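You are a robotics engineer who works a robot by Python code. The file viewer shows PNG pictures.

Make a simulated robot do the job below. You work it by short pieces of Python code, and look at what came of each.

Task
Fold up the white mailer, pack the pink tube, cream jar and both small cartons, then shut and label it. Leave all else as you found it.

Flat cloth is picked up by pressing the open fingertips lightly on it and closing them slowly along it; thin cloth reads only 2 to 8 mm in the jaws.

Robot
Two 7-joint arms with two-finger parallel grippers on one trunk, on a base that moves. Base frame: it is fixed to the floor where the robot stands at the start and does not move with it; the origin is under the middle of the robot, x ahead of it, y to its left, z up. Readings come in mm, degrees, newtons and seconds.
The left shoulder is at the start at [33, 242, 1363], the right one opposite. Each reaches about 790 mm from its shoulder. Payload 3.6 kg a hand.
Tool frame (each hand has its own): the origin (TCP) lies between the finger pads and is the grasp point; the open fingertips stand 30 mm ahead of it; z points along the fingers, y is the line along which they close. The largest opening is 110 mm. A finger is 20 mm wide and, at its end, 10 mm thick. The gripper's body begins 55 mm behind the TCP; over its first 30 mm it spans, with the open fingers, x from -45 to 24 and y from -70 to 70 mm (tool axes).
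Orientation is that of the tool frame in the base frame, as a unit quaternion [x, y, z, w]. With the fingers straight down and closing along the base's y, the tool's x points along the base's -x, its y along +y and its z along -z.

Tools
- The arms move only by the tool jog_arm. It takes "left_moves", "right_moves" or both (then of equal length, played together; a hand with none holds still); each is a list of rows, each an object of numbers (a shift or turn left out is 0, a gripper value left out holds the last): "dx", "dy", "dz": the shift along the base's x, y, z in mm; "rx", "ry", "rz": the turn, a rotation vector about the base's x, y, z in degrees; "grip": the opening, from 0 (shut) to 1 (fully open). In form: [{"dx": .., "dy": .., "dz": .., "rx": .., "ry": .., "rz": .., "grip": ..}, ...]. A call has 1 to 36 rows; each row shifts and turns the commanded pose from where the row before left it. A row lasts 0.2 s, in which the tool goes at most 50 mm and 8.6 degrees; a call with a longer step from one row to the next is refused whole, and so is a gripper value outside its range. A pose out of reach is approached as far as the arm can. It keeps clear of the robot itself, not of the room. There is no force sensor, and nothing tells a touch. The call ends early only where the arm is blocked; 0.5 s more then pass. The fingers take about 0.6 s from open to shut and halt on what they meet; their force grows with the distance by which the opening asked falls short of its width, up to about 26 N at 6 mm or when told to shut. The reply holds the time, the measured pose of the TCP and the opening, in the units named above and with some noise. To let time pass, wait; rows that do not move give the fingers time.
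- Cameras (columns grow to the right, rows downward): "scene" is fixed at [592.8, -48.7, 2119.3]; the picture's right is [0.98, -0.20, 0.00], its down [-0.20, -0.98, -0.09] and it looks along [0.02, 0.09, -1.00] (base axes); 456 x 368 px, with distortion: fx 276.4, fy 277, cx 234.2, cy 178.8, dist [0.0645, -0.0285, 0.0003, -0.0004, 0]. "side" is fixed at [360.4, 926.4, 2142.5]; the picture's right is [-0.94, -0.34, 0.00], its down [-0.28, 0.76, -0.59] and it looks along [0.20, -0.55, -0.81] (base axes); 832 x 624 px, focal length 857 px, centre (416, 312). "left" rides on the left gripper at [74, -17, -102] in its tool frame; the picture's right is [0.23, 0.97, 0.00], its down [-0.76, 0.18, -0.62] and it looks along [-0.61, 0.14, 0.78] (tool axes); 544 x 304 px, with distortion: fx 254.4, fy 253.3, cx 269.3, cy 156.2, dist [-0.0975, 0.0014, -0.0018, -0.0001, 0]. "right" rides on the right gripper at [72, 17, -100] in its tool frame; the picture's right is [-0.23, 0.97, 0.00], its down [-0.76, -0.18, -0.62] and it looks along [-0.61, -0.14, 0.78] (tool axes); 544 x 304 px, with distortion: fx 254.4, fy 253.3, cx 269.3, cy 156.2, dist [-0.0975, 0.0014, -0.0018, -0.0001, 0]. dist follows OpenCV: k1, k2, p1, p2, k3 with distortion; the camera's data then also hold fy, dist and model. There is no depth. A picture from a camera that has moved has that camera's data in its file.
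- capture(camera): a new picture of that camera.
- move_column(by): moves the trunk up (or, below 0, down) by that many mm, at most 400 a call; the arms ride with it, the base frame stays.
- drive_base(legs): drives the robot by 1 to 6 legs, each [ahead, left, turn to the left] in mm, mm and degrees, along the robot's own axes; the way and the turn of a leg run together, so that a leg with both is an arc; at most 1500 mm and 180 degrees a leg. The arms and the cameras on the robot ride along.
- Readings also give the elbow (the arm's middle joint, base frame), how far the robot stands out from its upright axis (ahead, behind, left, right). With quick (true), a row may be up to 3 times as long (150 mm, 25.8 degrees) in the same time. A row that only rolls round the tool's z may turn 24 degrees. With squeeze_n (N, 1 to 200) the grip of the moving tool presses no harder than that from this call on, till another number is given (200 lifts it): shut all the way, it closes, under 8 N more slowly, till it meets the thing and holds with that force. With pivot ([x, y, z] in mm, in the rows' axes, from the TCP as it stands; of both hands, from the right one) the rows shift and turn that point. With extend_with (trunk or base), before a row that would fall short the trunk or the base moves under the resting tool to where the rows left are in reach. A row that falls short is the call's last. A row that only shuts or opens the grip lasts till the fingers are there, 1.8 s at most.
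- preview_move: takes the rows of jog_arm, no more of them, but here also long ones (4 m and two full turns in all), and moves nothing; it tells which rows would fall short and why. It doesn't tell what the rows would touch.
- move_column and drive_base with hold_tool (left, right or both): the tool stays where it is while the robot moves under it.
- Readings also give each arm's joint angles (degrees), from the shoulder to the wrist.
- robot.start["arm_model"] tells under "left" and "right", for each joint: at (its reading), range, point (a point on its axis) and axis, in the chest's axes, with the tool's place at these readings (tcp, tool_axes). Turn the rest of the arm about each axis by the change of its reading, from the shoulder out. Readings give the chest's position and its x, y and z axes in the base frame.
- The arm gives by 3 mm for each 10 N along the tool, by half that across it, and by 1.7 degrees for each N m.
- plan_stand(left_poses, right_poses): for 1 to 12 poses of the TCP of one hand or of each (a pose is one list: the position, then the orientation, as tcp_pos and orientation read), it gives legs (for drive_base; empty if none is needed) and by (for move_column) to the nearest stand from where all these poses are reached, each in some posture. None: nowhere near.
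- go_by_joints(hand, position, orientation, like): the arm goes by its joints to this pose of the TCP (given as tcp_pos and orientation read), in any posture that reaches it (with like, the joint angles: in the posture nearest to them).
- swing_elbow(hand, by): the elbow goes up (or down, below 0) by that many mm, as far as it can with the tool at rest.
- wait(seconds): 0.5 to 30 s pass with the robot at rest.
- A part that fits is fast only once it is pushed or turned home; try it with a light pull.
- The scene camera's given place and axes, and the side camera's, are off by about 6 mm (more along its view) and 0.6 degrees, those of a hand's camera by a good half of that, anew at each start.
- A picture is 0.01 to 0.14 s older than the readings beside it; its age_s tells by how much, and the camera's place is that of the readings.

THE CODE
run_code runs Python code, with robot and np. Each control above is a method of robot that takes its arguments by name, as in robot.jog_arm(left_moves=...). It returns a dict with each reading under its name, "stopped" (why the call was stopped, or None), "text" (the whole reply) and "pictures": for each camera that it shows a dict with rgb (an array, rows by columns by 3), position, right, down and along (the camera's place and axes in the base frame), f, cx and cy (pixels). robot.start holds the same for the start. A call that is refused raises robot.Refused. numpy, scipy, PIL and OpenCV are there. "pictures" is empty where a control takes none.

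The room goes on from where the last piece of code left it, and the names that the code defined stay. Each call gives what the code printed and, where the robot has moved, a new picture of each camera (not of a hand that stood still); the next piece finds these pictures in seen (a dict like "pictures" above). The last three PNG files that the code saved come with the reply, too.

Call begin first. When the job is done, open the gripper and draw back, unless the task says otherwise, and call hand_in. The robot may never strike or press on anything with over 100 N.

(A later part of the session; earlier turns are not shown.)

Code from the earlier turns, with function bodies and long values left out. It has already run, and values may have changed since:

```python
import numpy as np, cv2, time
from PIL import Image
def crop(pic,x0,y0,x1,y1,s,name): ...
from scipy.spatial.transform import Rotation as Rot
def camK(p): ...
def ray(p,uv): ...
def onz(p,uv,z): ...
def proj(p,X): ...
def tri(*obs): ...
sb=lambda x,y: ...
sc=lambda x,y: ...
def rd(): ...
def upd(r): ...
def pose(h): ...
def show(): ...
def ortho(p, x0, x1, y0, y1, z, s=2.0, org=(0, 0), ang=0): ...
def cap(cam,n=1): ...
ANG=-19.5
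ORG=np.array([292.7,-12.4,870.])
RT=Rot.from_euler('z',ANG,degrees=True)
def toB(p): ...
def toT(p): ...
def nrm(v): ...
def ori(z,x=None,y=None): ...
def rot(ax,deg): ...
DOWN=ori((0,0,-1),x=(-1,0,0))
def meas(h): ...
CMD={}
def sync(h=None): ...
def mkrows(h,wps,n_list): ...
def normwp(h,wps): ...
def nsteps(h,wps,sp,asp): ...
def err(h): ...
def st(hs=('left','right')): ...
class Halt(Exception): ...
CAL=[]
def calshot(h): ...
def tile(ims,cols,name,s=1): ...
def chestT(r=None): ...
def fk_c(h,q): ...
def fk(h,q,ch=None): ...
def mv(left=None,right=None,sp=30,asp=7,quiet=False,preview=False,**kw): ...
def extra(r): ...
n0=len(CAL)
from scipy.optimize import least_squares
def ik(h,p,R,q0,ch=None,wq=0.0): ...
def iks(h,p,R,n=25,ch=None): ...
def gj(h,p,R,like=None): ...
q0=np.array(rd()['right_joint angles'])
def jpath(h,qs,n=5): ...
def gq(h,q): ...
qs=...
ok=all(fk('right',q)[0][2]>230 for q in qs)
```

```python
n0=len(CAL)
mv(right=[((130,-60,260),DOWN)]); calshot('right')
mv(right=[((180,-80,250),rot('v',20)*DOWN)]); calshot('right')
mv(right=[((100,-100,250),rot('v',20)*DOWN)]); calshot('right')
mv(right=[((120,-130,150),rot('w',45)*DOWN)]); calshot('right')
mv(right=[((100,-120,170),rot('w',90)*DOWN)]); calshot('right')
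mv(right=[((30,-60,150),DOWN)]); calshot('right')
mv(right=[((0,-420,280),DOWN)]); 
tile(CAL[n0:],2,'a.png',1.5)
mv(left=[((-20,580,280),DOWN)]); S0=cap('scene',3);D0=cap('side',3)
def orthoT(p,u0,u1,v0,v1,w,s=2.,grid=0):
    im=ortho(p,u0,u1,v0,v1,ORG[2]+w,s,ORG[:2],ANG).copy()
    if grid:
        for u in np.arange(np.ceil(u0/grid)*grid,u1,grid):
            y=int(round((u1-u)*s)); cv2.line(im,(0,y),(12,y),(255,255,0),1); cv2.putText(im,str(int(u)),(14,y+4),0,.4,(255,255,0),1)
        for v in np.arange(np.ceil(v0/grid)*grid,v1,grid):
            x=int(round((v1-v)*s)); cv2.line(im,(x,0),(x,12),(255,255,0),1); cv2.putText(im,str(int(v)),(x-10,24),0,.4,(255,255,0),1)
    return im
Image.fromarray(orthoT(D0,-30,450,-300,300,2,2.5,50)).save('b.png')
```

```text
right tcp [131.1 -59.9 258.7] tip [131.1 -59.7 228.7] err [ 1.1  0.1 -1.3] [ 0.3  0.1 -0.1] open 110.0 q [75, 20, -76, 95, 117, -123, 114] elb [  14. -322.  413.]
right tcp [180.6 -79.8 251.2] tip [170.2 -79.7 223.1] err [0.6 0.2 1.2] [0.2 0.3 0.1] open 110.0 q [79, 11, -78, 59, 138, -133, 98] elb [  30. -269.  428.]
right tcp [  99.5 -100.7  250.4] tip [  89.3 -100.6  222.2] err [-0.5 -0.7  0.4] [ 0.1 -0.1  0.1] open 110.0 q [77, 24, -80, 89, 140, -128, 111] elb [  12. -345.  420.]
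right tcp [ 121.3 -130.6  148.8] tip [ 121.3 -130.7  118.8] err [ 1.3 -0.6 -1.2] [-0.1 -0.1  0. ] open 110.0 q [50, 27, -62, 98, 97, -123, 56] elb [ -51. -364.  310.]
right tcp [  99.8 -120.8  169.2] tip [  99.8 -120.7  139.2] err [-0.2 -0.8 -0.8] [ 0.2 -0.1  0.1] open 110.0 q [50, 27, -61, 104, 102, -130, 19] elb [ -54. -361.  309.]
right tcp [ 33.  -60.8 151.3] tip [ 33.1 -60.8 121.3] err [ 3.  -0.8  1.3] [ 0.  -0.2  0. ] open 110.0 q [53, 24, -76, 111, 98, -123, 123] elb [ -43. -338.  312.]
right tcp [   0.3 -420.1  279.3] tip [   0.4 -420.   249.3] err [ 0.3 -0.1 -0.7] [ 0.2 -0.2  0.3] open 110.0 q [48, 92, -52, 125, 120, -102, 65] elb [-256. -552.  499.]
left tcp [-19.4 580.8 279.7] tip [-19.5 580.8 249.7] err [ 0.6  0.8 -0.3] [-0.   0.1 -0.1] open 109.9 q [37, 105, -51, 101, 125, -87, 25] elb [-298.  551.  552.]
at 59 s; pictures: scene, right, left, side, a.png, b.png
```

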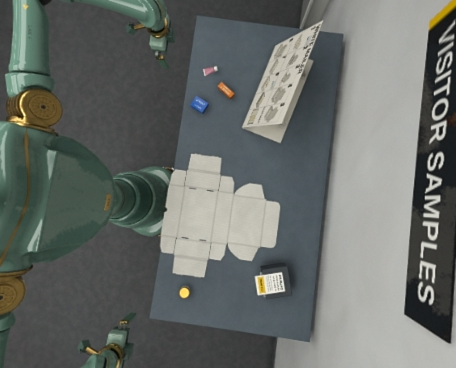

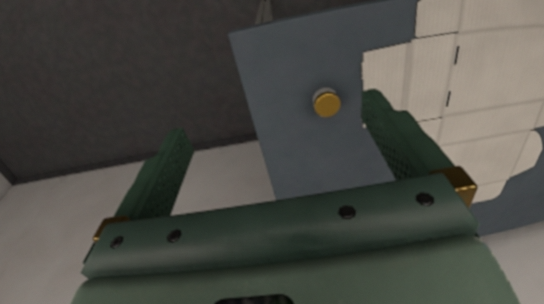

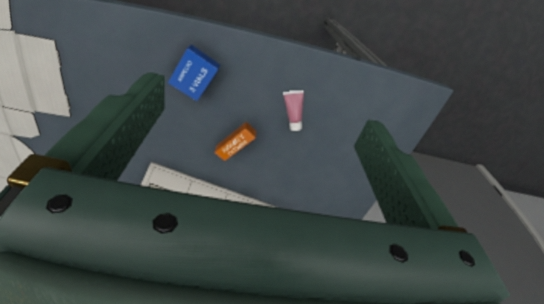

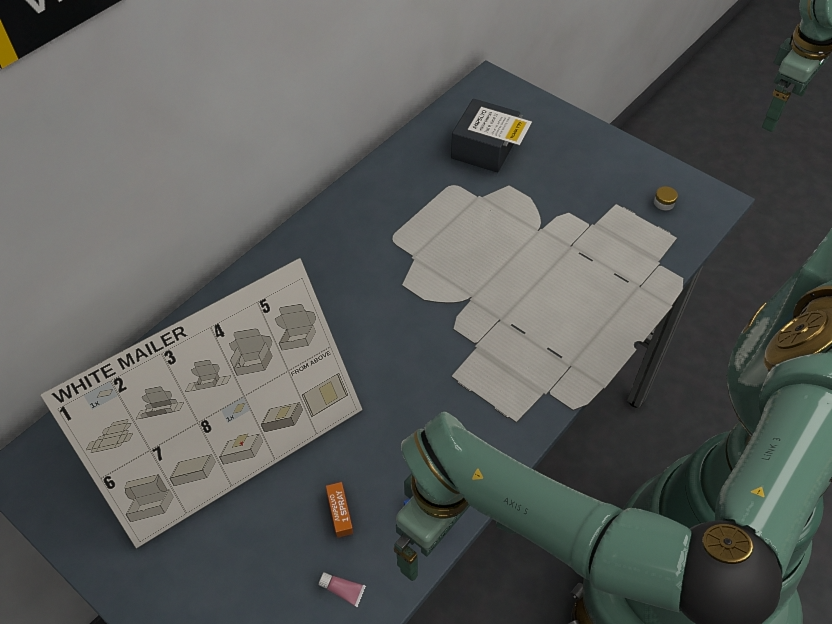

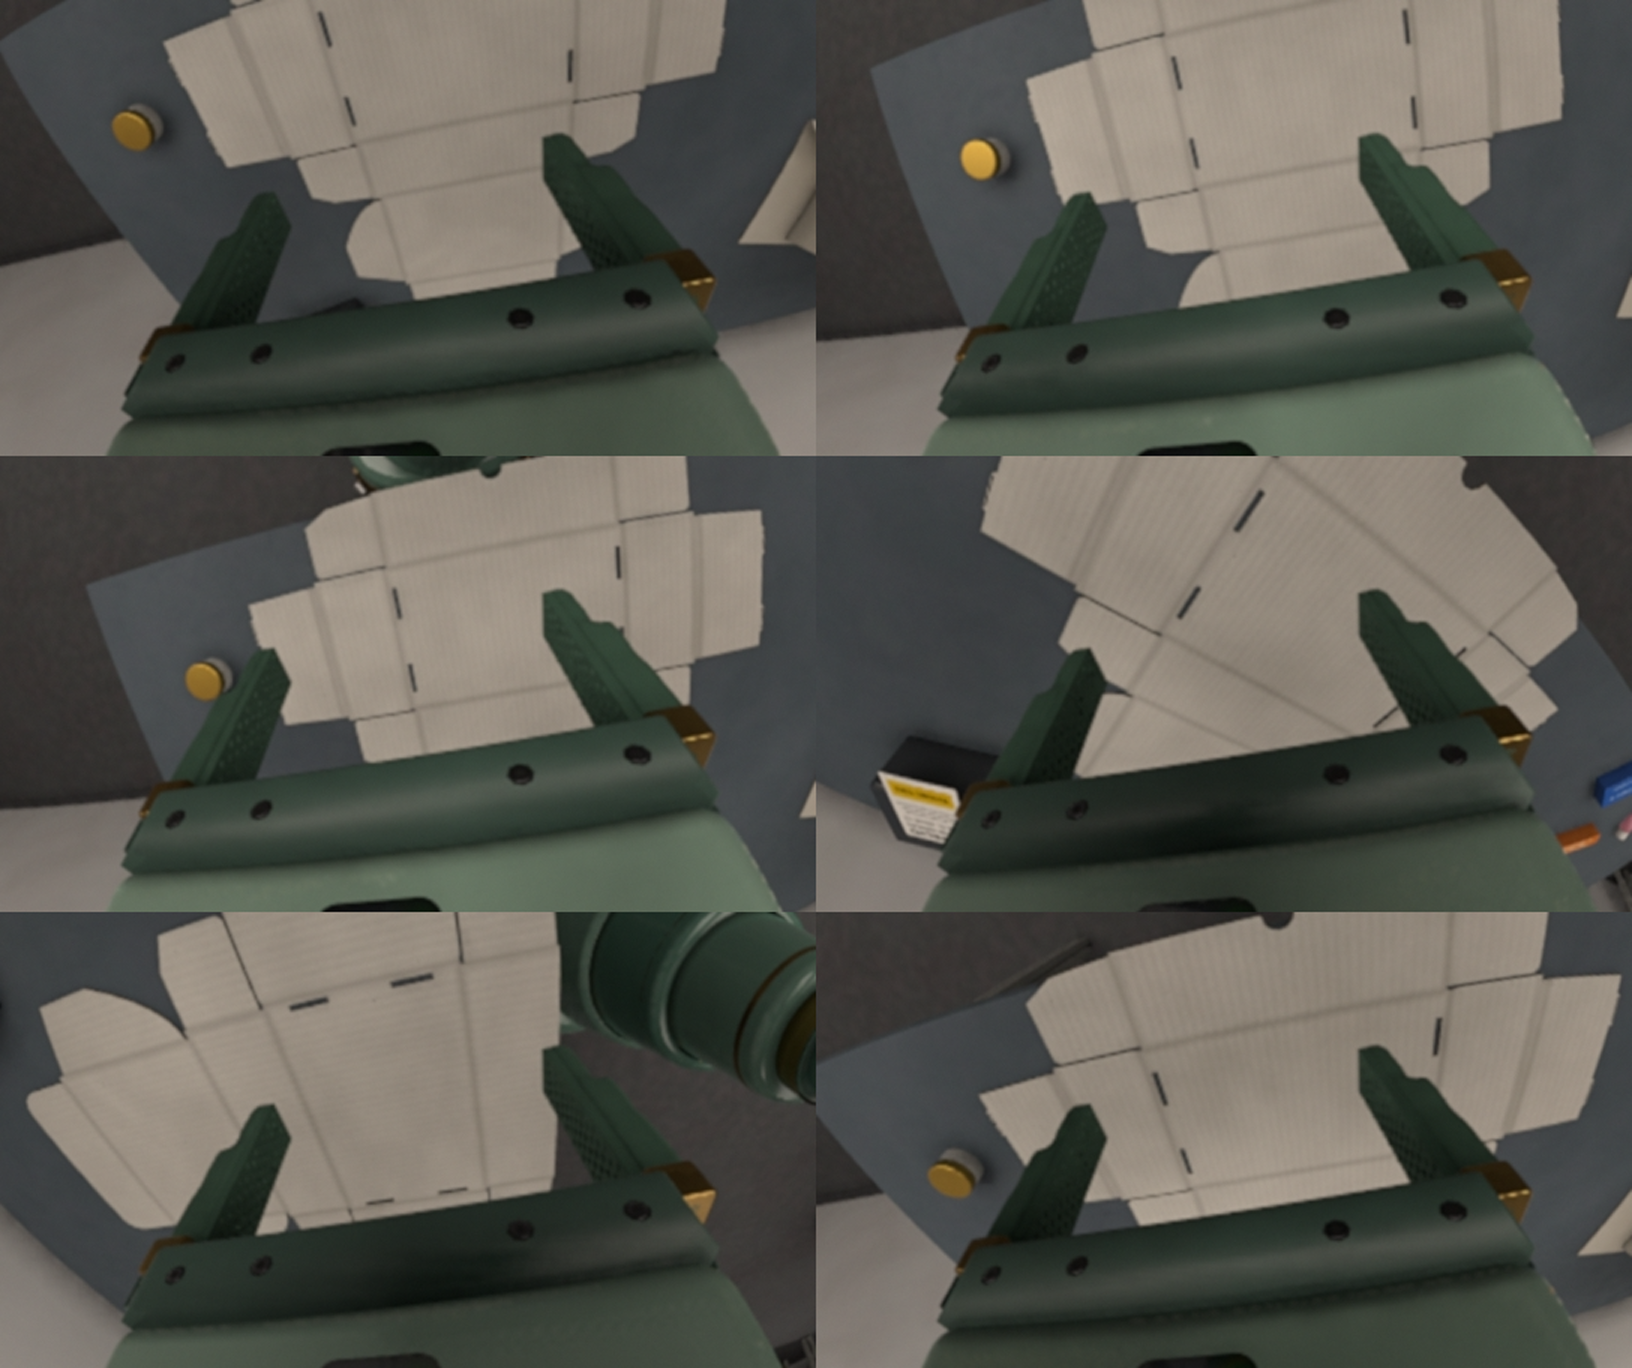

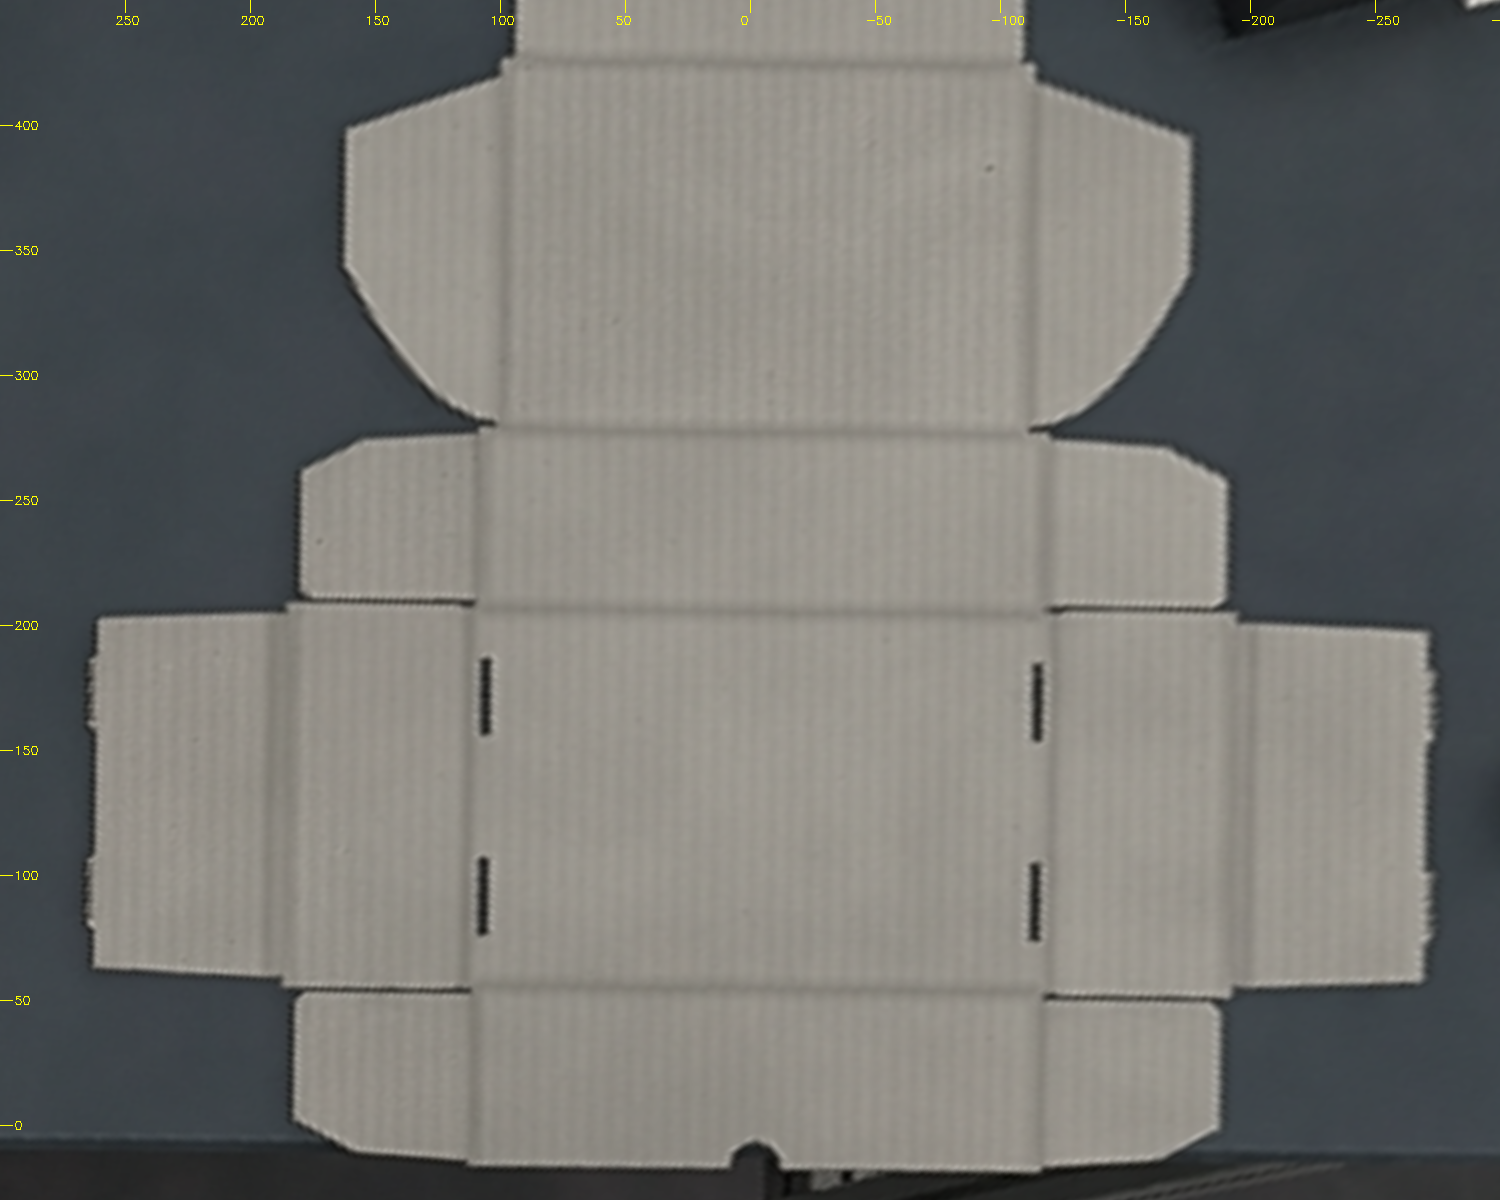

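```python
fe=[(485,697),(483,897),(1037,702),(1035,902),(97,618),(93,967),(1429,632),(1423,982),(474,603),(470,990),(1047,609),(1044,997),(295,600),(290,990),(1230,610),(1224,1000),(346,129),(1191,136),(755,1150),(495,425),(1030,430),(505,70),(1033,72),(302,468),(1228,478)]
FE=np.array([(450-y/2.5,300-x/2.5) for x,y in fe])
def gray(im): return cv2.GaussianBlur(cv2.cvtColor(im,cv2.COLOR_RGB2GRAY).astype(np.float32),(0,0),2)
def findfeat(p,w,ref=D0,wref=2,rad=14,srch=14,thr=.88):
    out={}
    for i,(u,v) in enumerate(FE):
        X=toB((u,v,w)); c=np.array(p['position'])
        if (X-c)@np.array(p['along'])<30: continue
        uv=proj(p,X)[0]; H,W=p['rgb'].shape[:2]
        if not(12<uv[0]<W-12 and 10<uv[1]<H-10): continue
        t=gray(orthoT(ref,u-rad,u+rad,v-rad,v+rad,wref,2))
        I=gray(orthoT(p,u-rad-srch,u+rad+srch,v-rad-srch,v+rad+srch,w,2))
        m=cv2.matchTemplate(I,t,cv2.TM_CCOEFF_NORMED); _,mx,_,(x,y)=cv2.minMaxLoc(m)
        if mx<thr or x in(0,m.shape[1]-1) or y in(0,m.shape[0]-1): continue
        dx=.5*(m[y,x-1]-m[y,x+1])/(m[y,x-1]-2*m[y,x]+m[y,x+1]); dy=.5*(m[y-1,x]-m[y+1,x])/(m[y-1,x]-2*m[y,x]+m[y+1,x])
        out[i]=proj(p,toB((u+srch-(y+dy)/2,v+srch-(x+dx)/2,w)))[0]
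    return out
for p in CAL: p['cam']=p['hand']
S0['cam']='scene';D0['cam']='side'
VIEWS=CAL+[S0,D0]
OBS=[findfeat(p,2) for p in VIEWS]
print([len(o) for o in OBS])
def corr(p,x):
    q=dict(p); K,d,R,c=camK(p)
    U,_,Vt=np.linalg.svd(R);R=U@Vt
    R2=Rot.from_rotvec(np.radians(x[3:6])).as_matrix()@R
    q['position']=c+R.T@x[:3]; q['right'],q['down'],q['along']=R2; return q
cams=['left','right','scene','side']
def res(x):
    C={k:x[6*i:6*i+6] for i,k in enumerate(cams)}; w=x[24]; F=FE+x[25:].reshape(-1,2); out=[]
    for p,o in zip(VIEWS,OBS):
        if not o: continue
        idx=list(o); X=toB(np.c_[F[idx],np.full(len(idx),w)])
        out.append((proj(corr(p,C[p['cam']]),X)-np.array([o[i] for i in idx])).ravel()/0.5)
    for k in cams: out.append(C[k]/(np.array([2,2,2,.25,.25,.25])*(1 if k in('left','right') else 2.2)))
    out.append(x[25:]/30)
    return np.concatenate(out)
sol=least_squares(res,np.zeros(25+2*len(FE)),loss='soft_l1')
x=sol.x
np.set_printoptions(precision=2)
for i,k in enumerate(cams): print(k,x[6*i:6*i+6])
print('w',x[24],'rms',np.sqrt(np.mean(sol.fun**2))*.5, 'med',np.median(abs(sol.fun))*.5)
cov=np.linalg.inv(sol.jac.T@sol.jac); print('sd',np.sqrt(np.diag(cov))[:27])
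print(FE+x[25:].reshape(-1,2))
np.set_printoptions(precision=1)
```

```text
[6, 4, 4, 4, 9, 11, 3, 9, 6, 9, 7, 6, 7, 18, 25]
left [ 0.48  1.48  6.47  0.09 -0.18  0.22]
right [ -3.     1.68 -15.13  -0.36  -0.4    0.18]
scene [-0.11  0.78 -4.23  0.61  0.03 -0.23]
side [-0.18  2.35 -9.85 -0.02  0.05  0.2 ]
w -14.474171466909466 rms 0.48608301099135715 med 0.14882256978020791
sd [0.73 1.01 0.91 0.15 0.1  0.11 1.11 1.1  0.94 0.14 0.17 0.12 4.1  4.33 3.62 0.2  0.19 0.16 3.49 4.01 4.27 0.14 0.13 0.12 0.81 0.63 0.61]
[[ 175.76   97.34]
 [  94.69   97.82]
 [ 174.58 -128.57]
 [  92.97 -127.95]
 [ 207.6   255.49]
 [  65.46  256.28]
 [ 203.47 -287.55]
 [  61.46 -285.39]
 [ 213.96  101.67]
 [  56.04  102.6 ]
 [ 212.74 -132.43]
 [  54.82 -132.02]
 [ 215.    174.73]
 [  56.38  175.97]
 [ 212.56 -206.71]
 [  53.77 -204.98]
 [ 407.59  154.8 ]
 [ 405.95 -190.16]
 [  -7.87  -13.45]
 [ 286.71   93.37]
 [ 286.21 -124.91]
 [ 431.44   90.04]
 [ 431.57 -125.88]
 [ 268.95  172.27]
 [ 266.23 -206.08]]
at 59 s; pictures: none, as the robot has not moved
```

```python
def grip(h,g,**kw):
    r=upd(robot.jog_arm(**{h+'_moves':[{'grip':float(np.clip(g/110,0,1))}]},**kw)); return r[h+'_opening']
def touch(h,d,maxd,step=1.5,thr=1.2,verbose=True):
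    d=nrm(d); p0,R=CMD[h]; e0=None; log=[]
    e0=-(err(h)[0]@d)
    for i in range(1,int(maxd/step)+1):
        mv(**{h:[(p0+d*step*i,R)]},quiet=True)
        e=-(err(h)[0]@d); pm,Rm=meas(h); tip=pm+Rm.apply([0,0,30]); log.append((round(float(tip@d),1),round(float(e),1)))
        if e-e0>thr: break
    if verbose: print(h,'touch',round(e0,1),log)
    return tip,e-e0>thr
mv(left=[((100,345,200),DOWN,0),((100,345,42),DOWN,0)],right=[((60,-400,200),DOWN,0),((40,-400,42),DOWN,0)])
TL=touch('left',(0,0,-1),36,2,2)
mv(left=[(CMD['left'][0]+[0,0,8],)])
TR=touch('right',(0,0,-1),36,2,2)
mv(right=[(CMD['right'][0]+[0,0,8],)])
```

```text
left tcp [101.3 345.3  42.6] tip [101.2 345.4  12.6] err [1.3 0.3 0.6] [ 0.2  0.3 -0.2] open 0.0 q [32, 49, -50, 88, 82, -94, 58] elb [-152.  463.  309.]
right tcp [  41.2 -398.8   43.3] tip [  41.2 -398.8   13.3] err [1.2 1.2 1.3] [0.  0.  0.3] open 0.0 q [30, 65, -60, 97, 84, -78, 53] elb [-188. -515.  364.]
left touch 0.6 [(-11.0, 1.0), (-8.0, -0.0), (-5.8, -0.2), (-4.0, -0.0), (-1.6, -0.4), (-0.3, 0.3), (2.3, -0.3), (3.9, 0.1), (6.7, -0.7), (7.7, 0.3), (10.0, -0.0), (11.7, 0.3), (13.9, 0.1), (16.6, -0.6), (17.5, 0.5), (20.1, -0.1), (20.1, 1.9), (20.1, 3.9)]
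left tcp [ 99.9 343.9  14.1] tip [ 99.9 343.9 -15.9] err [-0.1 -1.1  0.1] [0.1 0.1 0. ] open 0.0 q [30, 46, -51, 84, 79, -89, 54] elb [-149.  453.  300.]
right touch -0.1 [(-10.1, 0.1), (-7.6, -0.4), (-7.3, 1.3), (-4.2, 0.2), (-2.1, 0.1), (-0.3, 0.3), (1.0, 1.0), (3.6, 0.4), (5.0, 1.0), (7.9, 0.1), (9.1, 0.9), (12.3, -0.3), (12.4, 1.6), (14.3, 1.7), (17.1, 0.9), (17.4, 2.6)]
right tcp [  42.  -400.8   18.1] tip [  42.  -400.8  -11.9] err [ 2.  -0.8  0.1] [-0.1 -0.   0.3] open 0.0 q [28, 62, -60, 93, 81, -75, 51] elb [-189. -506.  350.]
at 82 s; pictures: scene, right, left, side
```

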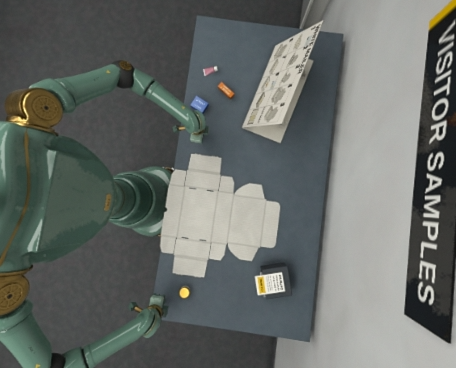

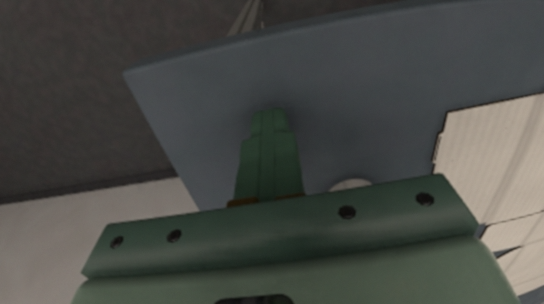

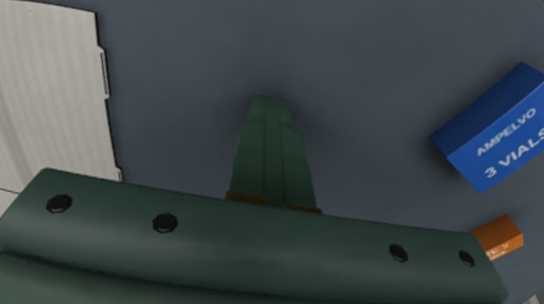

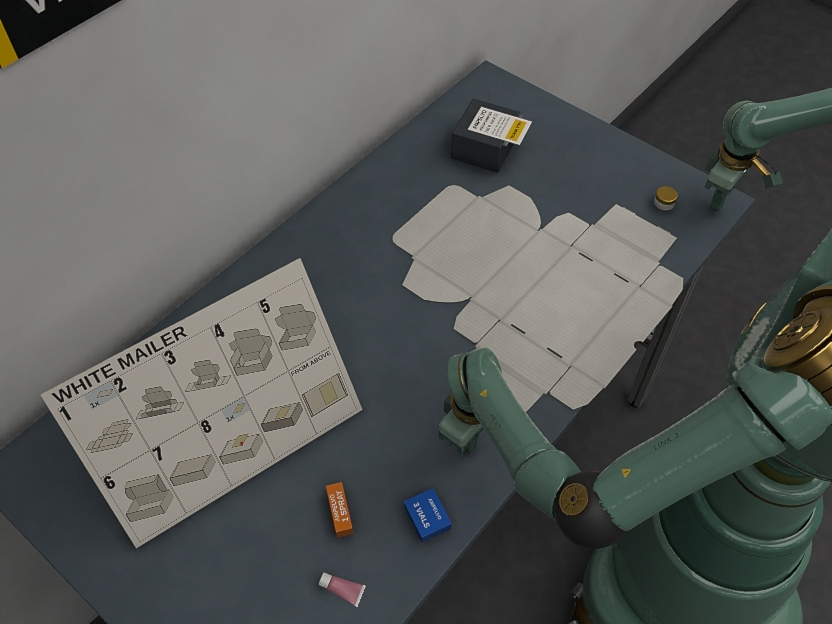

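```python
TR=touch('right',(0,0,-1),12,1.5,3)
mv(right=[(CMD['right'][0]+[0,0,60],)],left=[(CMD['left'][0]+[0,0,60],)])
ORG[2]=850.
for h in CMD: CMD[h]=(CMD[h][0]+[0,0,20],CMD[h][1])
st()
WT=2.0
def fit(OBS,FE0):
    def res(x):
        C={k:x[6*i:6*i+6] for i,k in enumerate(cams)}; w=WT; F=FE0+x[24:].reshape(-1,2); out=[]
        for p,o in zip(VIEWS,OBS):
            if not o: continue
            idx=list(o); X=toB(np.c_[F[idx],np.full(len(idx),w)])
            out.append((proj(corr(p,C[p['cam']]),X)-np.array([o[i] for i in idx])).ravel()/0.4)
        for k in cams: out.append(C[k]/(np.array([2.5,2.5,8,.25,.25,.25])*(1 if k in('left','right') else 2)))
        out.append(x[24:]/30)
        return np.concatenate(out)
    sol=least_squares(res,np.zeros(24+2*len(FE0)),loss='soft_l1'); x=sol.x
    print('rms',np.sqrt(np.mean(sol.fun**2))*.4, 'med',np.median(abs(sol.fun))*.4)
    return {k:x[6*i:6*i+6] for i,k in enumerate(cams)},FE0+x[24:].reshape(-1,2)
CC,FE=fit(OBS,FE)
for it in range(2):
    ref=corr(D0,CC['side'])
    OBS=[findfeat(corr(p,CC[p['cam']]),WT,ref,WT,14,5,.85) for p in VIEWS]
    print([len(o) for o in OBS])
    CC,FE=fit(OBS,FE)
    for k in cams: print(k,np.round(CC[k],2).tolist())
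for p,o in zip(VIEWS,OBS):
    idx=list(o); e=proj(corr(p,CC[p['cam']]),toB(np.c_[FE[idx],np.full(len(idx),WT)]))-np.array([o[i] for i in idx])
    print(p['cam'],len(o),np.round(np.median(e,0),2).tolist(),np.round(np.abs(e).max(),1))
Image.fromarray(orthoT(corr(D0,CC['side']),-30,520,-310,290,WT,2.5,50)).save('b.png')
```

```text
right touch 0.1 [(13.4, 0.1), (14.4, 0.6), (15.0, 1.5), (17.6, 0.4), (19.2, 0.3), (20.0, 1.0), (20.0, 2.5), (20.0, 4.0)]
left tcp [100.8 344.   74.3] tip [100.7 344.   44.3] err [ 0.8 -1.   0.3] [ 0.1  0.1 -0.2] open 0.0 q [33, 52, -50, 94, 87, -98, 62] elb [-149.  474.  324.]
right tcp [  42.1 -398.9   67.6] tip [  42.1 -399.    37.6] err [2.1 1.1 1.6] [-0.1 -0.   0.3] open 0.0 q [31, 67, -59, 101, 86, -81, 56] elb [-194. -518.  373.]
left tcp [100.8 344.   94.3] tip [100.7 344.   64.3] err [ 0.8 -1.   0.3] [ 0.1  0.1 -0.2] open 0.0 q [33, 52, -50, 94, 87, -98, 62] elb [-149.  474.  344.]
right tcp [  42.1 -398.9   87.6] tip [  42.1 -399.    57.6] err [2.1 1.1 1.6] [-0.1 -0.   0.3] open 0.0 q [31, 67, -59, 101, 86, -81, 56] elb [-194. -518.  393.]
rms 0.45591030845084674 med 0.15412557461059606
[15, 12, 12, 13, 10, 11, 11, 16, 15, 16, 11, 13, 12, 22, 25]
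rms 0.4217437856427688 med 0.16660658541599105
left [0.48, -0.1, 9.01, 0.22, -0.14, 0.05]
right [-1.63, -0.5, -12.15, -0.39, -0.19, 0.17]
scene [-0.37, 3.17, -1.82, 0.55, -0.01, -0.37]
side [4.64, -0.99, -10.13, 0.12, 0.22, 0.03]
[15, 12, 12, 13, 9, 11, 11, 16, 15, 16, 12, 13, 12, 23, 25]
rms 0.42065582498523124 med 0.16423872757307834
left [0.42, -0.12, 9.0, 0.22, -0.14, 0.02]
right [-1.63, -0.54, -12.12, -0.4, -0.18, 0.17]
scene [-0.36, 3.25, -1.81, 0.55, -0.01, -0.38]
side [4.35, -1.01, -10.04, 0.12, 0.21, 0.02]
left 15 [-0.28, -0.16] 1.1
left 12 [-0.08, 0.31] 0.8
left 12 [0.48, 0.71] 1.0
left 13 [0.43, -0.16] 0.8
left 9 [-0.98, -0.21] 2.9
left 11 [0.08, -0.09] 0.7
left 11 [-0.12, 0.01] 0.4
right 16 [-0.25, -0.14] 0.5
right 15 [0.82, -0.4] 1.3
right 16 [0.13, 0.76] 1.1
right 12 [-0.38, -0.06] 0.7
right 13 [0.39, -0.07] 1.0
right 12 [-0.43, 0.08] 1.4
scene 23 [-0.01, -0.02] 0.2
side 25 [0.02, -0.02] 0.4
at 87 s; pictures: scene, right, left, side, b.png
```

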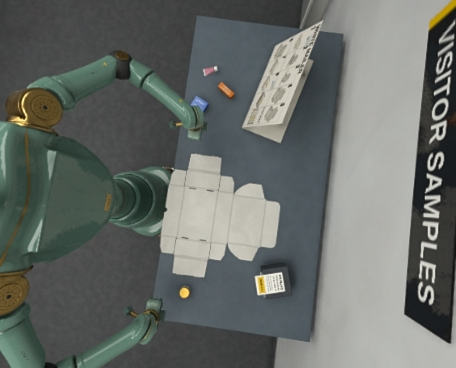

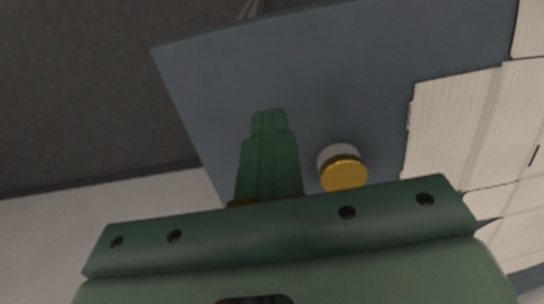

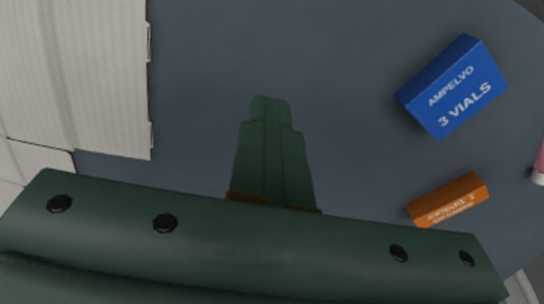

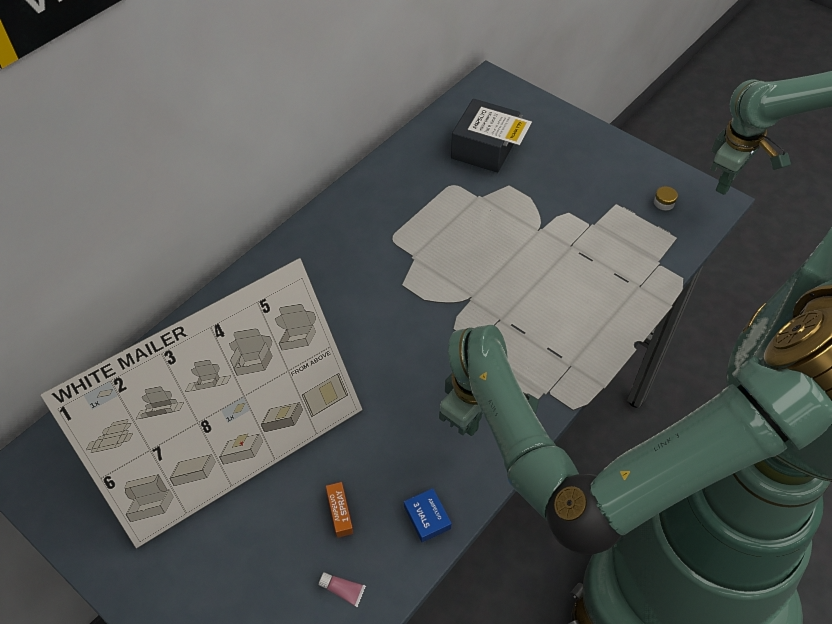

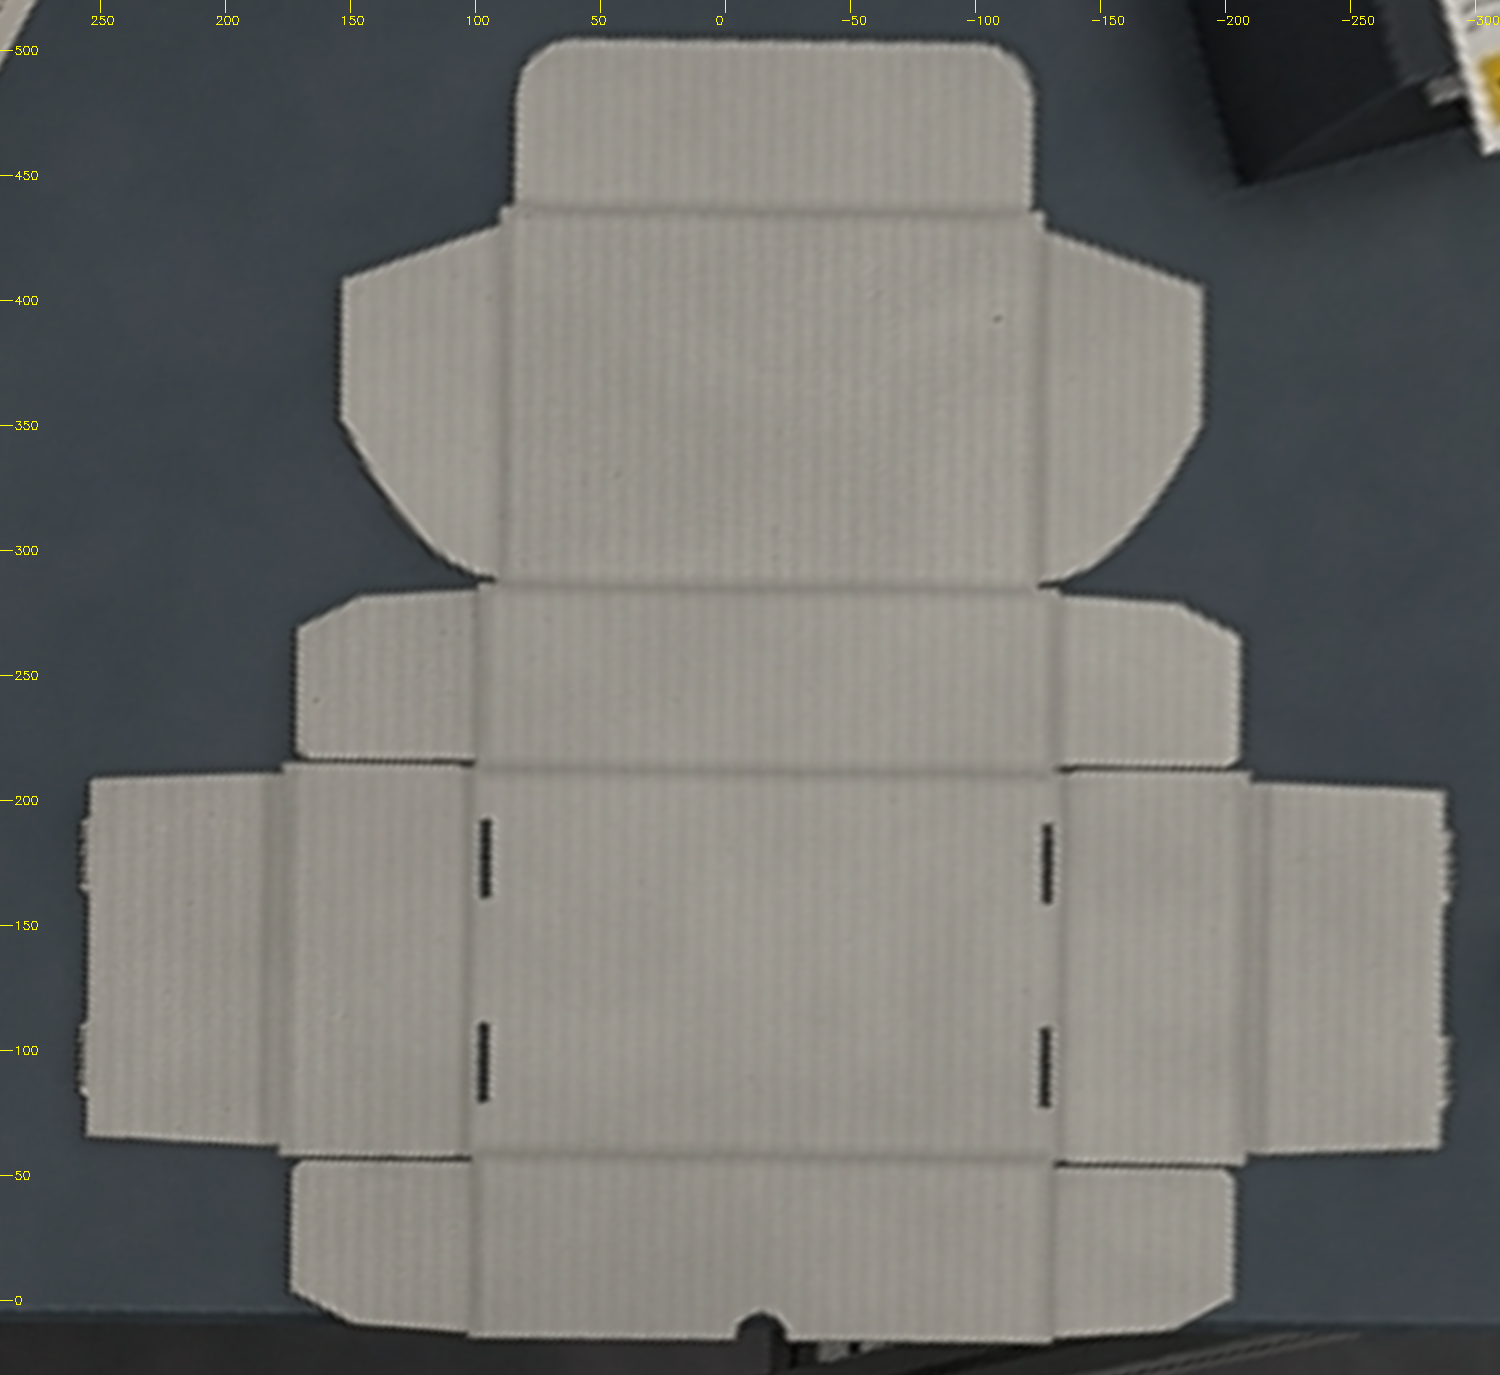

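```python
oldCMD={h:(toB(CMD[h][0]),RT*CMD[h][1]) for h in CMD}
ORG=toB((-7.0,-16.4+1.0,0)); ANG=-20.0; RT=Rot.from_euler('z',ANG,degrees=True)
for h in CMD: CMD[h]=(toT(oldCMD[h][0]),RT.inv()*oldCMD[h][1])
PAN={}
def addp(n,par,hp,ax,poly): PAN[n]=dict(par=par,hp=np.array([*hp,0.]),ax=np.array([*ax,0.]),poly=np.c_[np.array(poly,float),np.zeros(len(poly))])
addp('base',None,(0,0),(1,0),[(-77.2,-118),(77.2,-118),(77.2,118),(-77.2,118)])
notch=[(-149.4+10*np.sin(t),10*np.cos(t)) for t in np.linspace(0,np.pi,7)]
addp('F','base',(-77.2,0),(0,1),[(-77.2,-115.8),(-77.2,115.8),(-149.4,115.8)]+notch+[(-149.4,-115.8)])
addp('B','base',(77.2,0),(0,-1),[(77.2,-115.8),(77.2,115.8),(151,115.8),(151,-115.8)])
addp('lid','B',(151,0),(0,-1),[(151,-108),(151,108),(301.4,108),(301.4,-108)])
arc=[(347.8+22*np.sin(t),81.6+22*np.cos(t)) for t in np.linspace(0,np.pi/2,4)]
addp('tuck','lid',(301.4,0),(0,-1),[(301.4,103.6)]+arc+[(a,-b) for a,b in arc[::-1]]+[(301.4,-103.6)])
for s,k in((1,'L'),(-1,'R')):
    m=lambda P:[(a,s*b) for a,b in P]
    ear=[(79.3,115.3),(79.3,186),(82,188.6),(133,188.6),(145,164),(148,115.3)]
    addp('eF'+k,'F',(0,s*115.3),(s,0),m([(-a,b) for a,b in ear]))
    addp('eB'+k,'B',(0,s*115.3),(s,0),m(ear))
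    addp('w'+k,'lid',(0,s*107.3),(s,0),m([(153,107.3),(157,124),(166.5,136),(190,154),(217.6,172.3),(273.2,172.3),(294.4,107.3)]))
    addp('o'+k,'base',(0,s*118),(s,0),m([(-78,118),(78,118),(78,192.8),(-78,192.8)]))
    addp('r'+k,'o'+k,(0,s*192.8),(s,0),m([(-74,192.8),(74,192.8),(74,199.4),(-74,199.4)]))
    addp('i'+k,'r'+k,(0,s*199.4),(s,0),m([(-74,199.4),(74,199.4),(71.3,271.2),(55,271.2),(53,274),(28,274),(26,271.2),(-26,271.2),(-28,274),(-53,274),(-55,271.2),(-71.3,271.2)]))
BOX=dict(u=141.,v=0.,w=1.0,yaw=0.1,pitch=0.,roll=0.); 
for k in PAN:
    if k!='base': BOX[k]=0.
def frames(B):
    Rb=Rot.from_euler('ZYX',[B['yaw'],B['pitch'],B['roll']],degrees=True).as_matrix()
    Fm={'base':(Rb,np.array([B['u'],B['v'],B['w']]))}
    for k,P in PAN.items():
        if k=='base': continue
        R,t=Fm[P['par']]; Ri=Rot.from_rotvec(P['ax']*np.radians(B[k])).as_matrix()
        Fm[k]=(R@Ri,R@(P['hp']-Ri@P['hp'])+t)
    return Fm
def pt(k,a,b,c=0,B=None,**kw):
    B=dict(B or BOX,**kw); R,t=frames(B)[k]; return R@np.array([a,b,c],float)+t
def polys(B):
    Fm=frames(B); return {k:PAN[k]['poly']@Fm[k][0].T+Fm[k][1] for k in PAN}
def C(p,cam): 
    q=corr(p,CC[cam]); q['cam']=cam; return q
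def look(cam,n=1): return C(cap(cam,n),cam)
def S(cam): return C(seen[cam],cam)
def pj(p,X): return proj(p,toB(X))
def drawline(im,p,A,Bq,col,s,off,n=8):
    X=np.linspace(A,Bq,n); z=(toB(X)-p['position'])@np.array(p['along']); 
    Y=(toB(X)-p['position'])@np.array([p['right'],p['down']]).T; ok=(z>15)&(np.linalg.norm(Y,axis=1)<1.6*z)
    uv=((pj(p,X)-off+.5)*s-.5)*16
    for i in range(n-1):
        if ok[i] and ok[i+1]: cv2.line(im,tuple(uv[i].astype(int).tolist()),tuple(uv[i+1].astype(int).tolist()),col,1,cv2.LINE_AA,4)
VW={}
def view(p,name=None,B=None,s=None,box=None,ov=True,segs=(),gain=1.0):
    B=B or BOX; H,W=p['rgb'].shape[:2]; PL=polys(B)
    if box is None:
        if p['cam'] in('left','right'): box=(0,0,W,H)
        else:
            uv=pj(p,np.vstack(list(PL.values()))); m=40 if p['cam']=='side' else 18
            box=(max(0,int(uv[:,0].min()-m)),max(0,int(uv[:,1].min()-m)),min(W,int(uv[:,0].max()+m)),min(H,int(uv[:,1].max()+m)))
    s=s or round(min(1250/(box[2]-box[0]),1000/(box[3]-box[1])),1)
    im=cv2.resize(np.asarray(p['rgb'])[box[1]:box[3],box[0]:box[2]],None,fx=s,fy=s,interpolation=cv2.INTER_CUBIC)
    if gain!=1: im=np.clip(im.astype(float)*gain,0,255).astype(np.uint8)
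    if ov:
        for k,X in PL.items():
            col={'e':(255,0,0),'w':(255,0,255),'i':(0,255,0),'o':(0,200,255),'r':(0,255,0)}.get(k[0],(255,255,0))
            for i in range(len(X)): drawline(im,p,X[i],X[(i+1)%len(X)],col,s,np.array(box[:2]))
    for A,Bq in segs: drawline(im,p,np.array(A,float),np.array(Bq,float),(255,128,0),s,np.array(box[:2]))
    if name: Image.fromarray(im).save(name); VW[name[0]]=(p,box,s)
    return im
def px(n,x,y):
    p,box,s=VW[n]; return p,((x+.5)/s-.5+box[0],(y+.5)/s-.5+box[1])
def T3(*o):
    X,e=tri(*[px(*a) for a in o]); return toT(X),e
def Tw(o,w): return toT(onz(*px(*o),ORG[2]+w))
view(C(D0,'side'),'a.png');view(S('left'),'b.png');view(C(CAL[-3],'right'),'c.png')
```

```text
at 87 s; pictures: a.png, b.png, c.png
```

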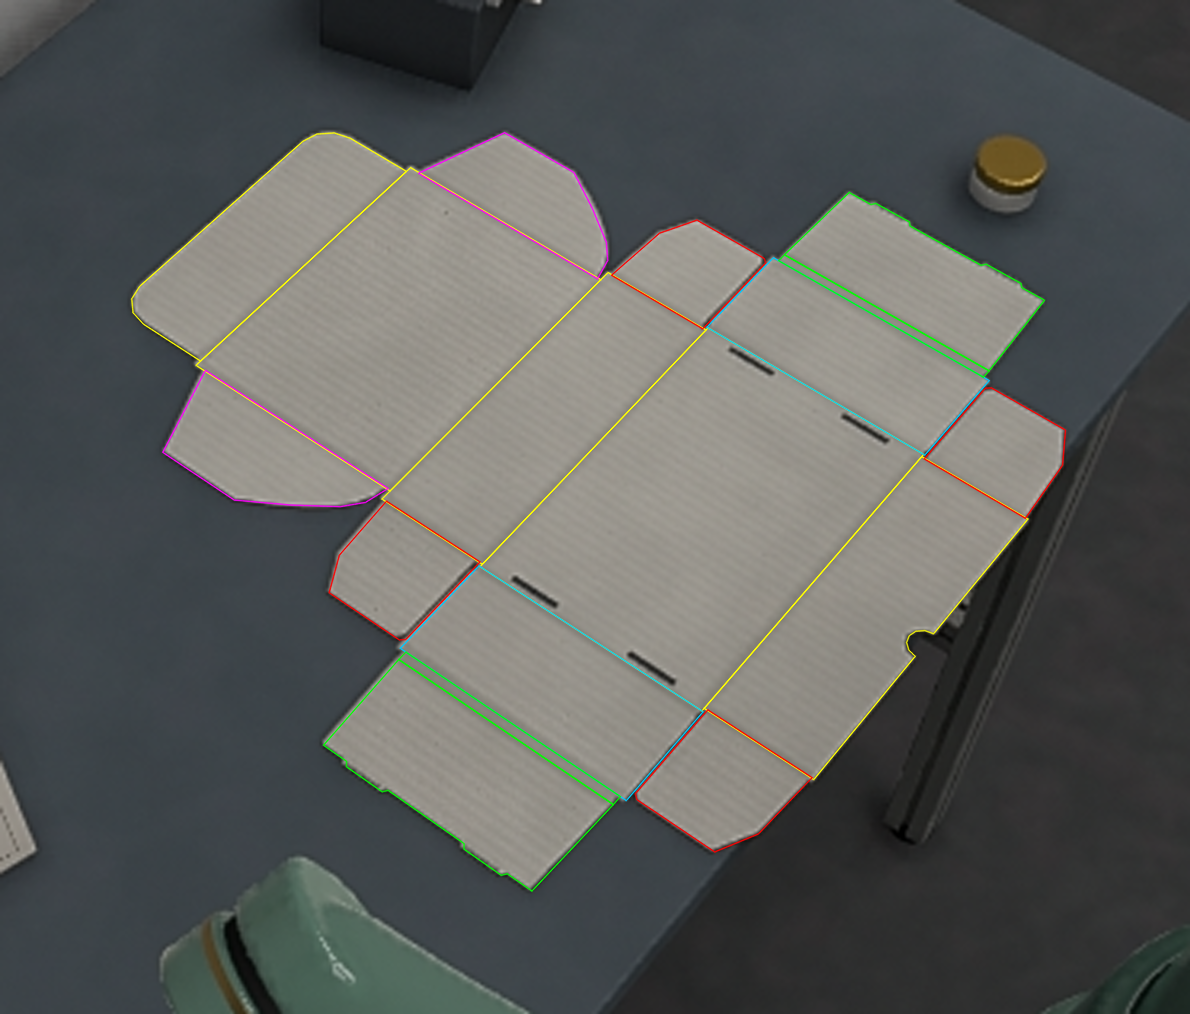

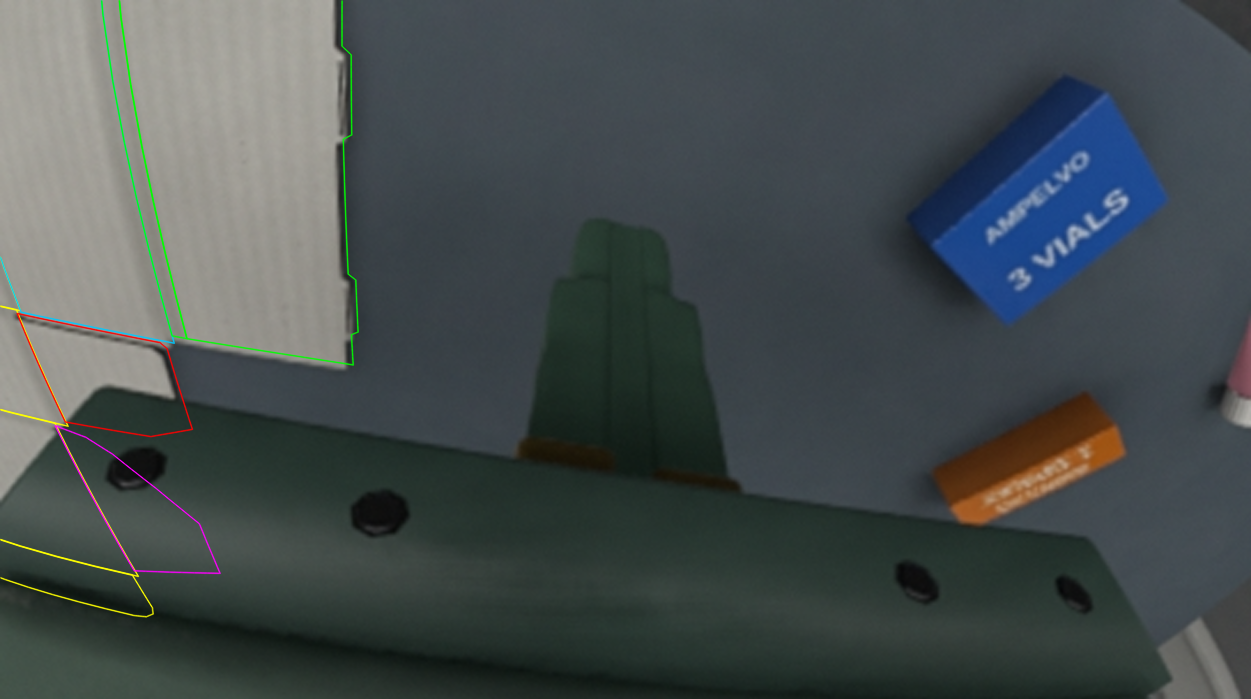

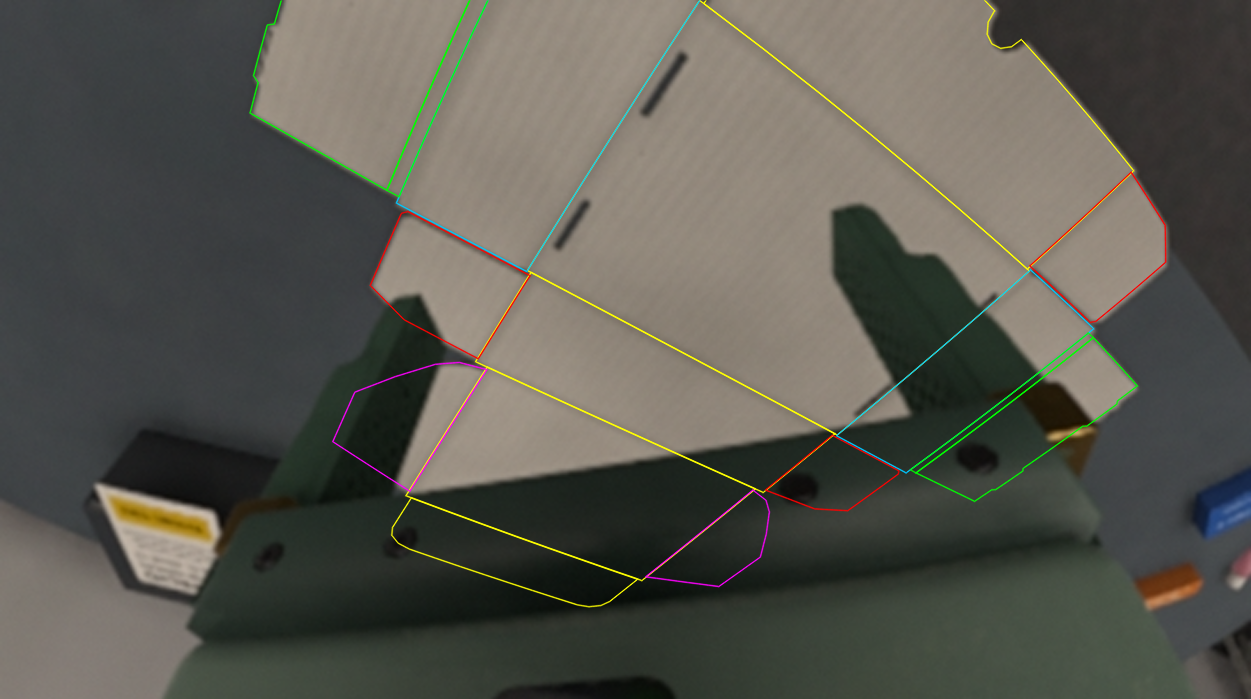

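```python
def toolortho(p,h,ax0,ax1,rng0,rng1,s=3,off=0):
    P_,R=meas(h); a=np.arange(rng0[0],rng0[1],1/s); b=np.arange(rng1[0],rng1[1],1/s)
    A,Bq=np.meshgrid(a,b,indexing='xy'); X=np.full(A.shape+(3,),float(off)); X[...,ax0]=A; X[...,ax1]=Bq
    uv=pj(p,R.apply(X.reshape(-1,3))+P_).reshape(*A.shape,2).astype(np.float32)
    im=cv2.remap(p['rgb'],uv[...,0],uv[...,1],cv2.INTER_CUBIC); im=np.clip(im*1.6,0,255).astype(np.uint8)
    for u in range(int(np.ceil(rng0[0]/20)*20),rng0[1],20):
        x=int((u-rng0[0])*s); cv2.line(im,(x,0),(x,10),(255,255,0),1); cv2.putText(im,str(u),(x-12,22),0,.4,(255,255,0),1)
    for u in range(int(np.ceil(rng1[0]/20)*20),rng1[1],20):
        y=int((u-rng1[0])*s); cv2.line(im,(0,y),(10,y),(255,255,0),1); cv2.putText(im,str(u),(12,y+4),0,.4,(255,255,0),1)
    return im
cs=toT(C(D0,'side')['position']); print(cs, toT(C(S0,'scene')['position']))
P1=np.array([150,170,380.]); d=nrm(cs-P1); print(d)
z=np.array([0.3,-1,-0.5]); z=nrm(z-d*(z@d)); print(z)
R1=ori(z,x=-d); R2=ori(z,y=d);R3=ori(z,y=-d)
for R in(R1,R2,R3):
    q,e=ik('left',P1,R,rd()['left_joint angles']); print(q,e)
mv(left=[((100,300,300),DOWN),(P1,R1)],preview=True)
```

```text
[-257.2  921.9 1301.2] [ 301.4   80.6 1270.8]
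[-0.3  0.6  0.7]
[-0.1 -0.8  0.6]
[  30.1  -11.4   27.9   76.1  163.  -139.1  -34.3] 0.05897296951385626
[ 25.5  22.6 -17.7  81.  163.  -92.1 171. ] 0.5456345675482855
[  30.2  -11.4   27.9   76.1  163.  -139.1   55.7] 0.05896339832676277
every row is in reach
at 87 s; pictures: scene, side
```

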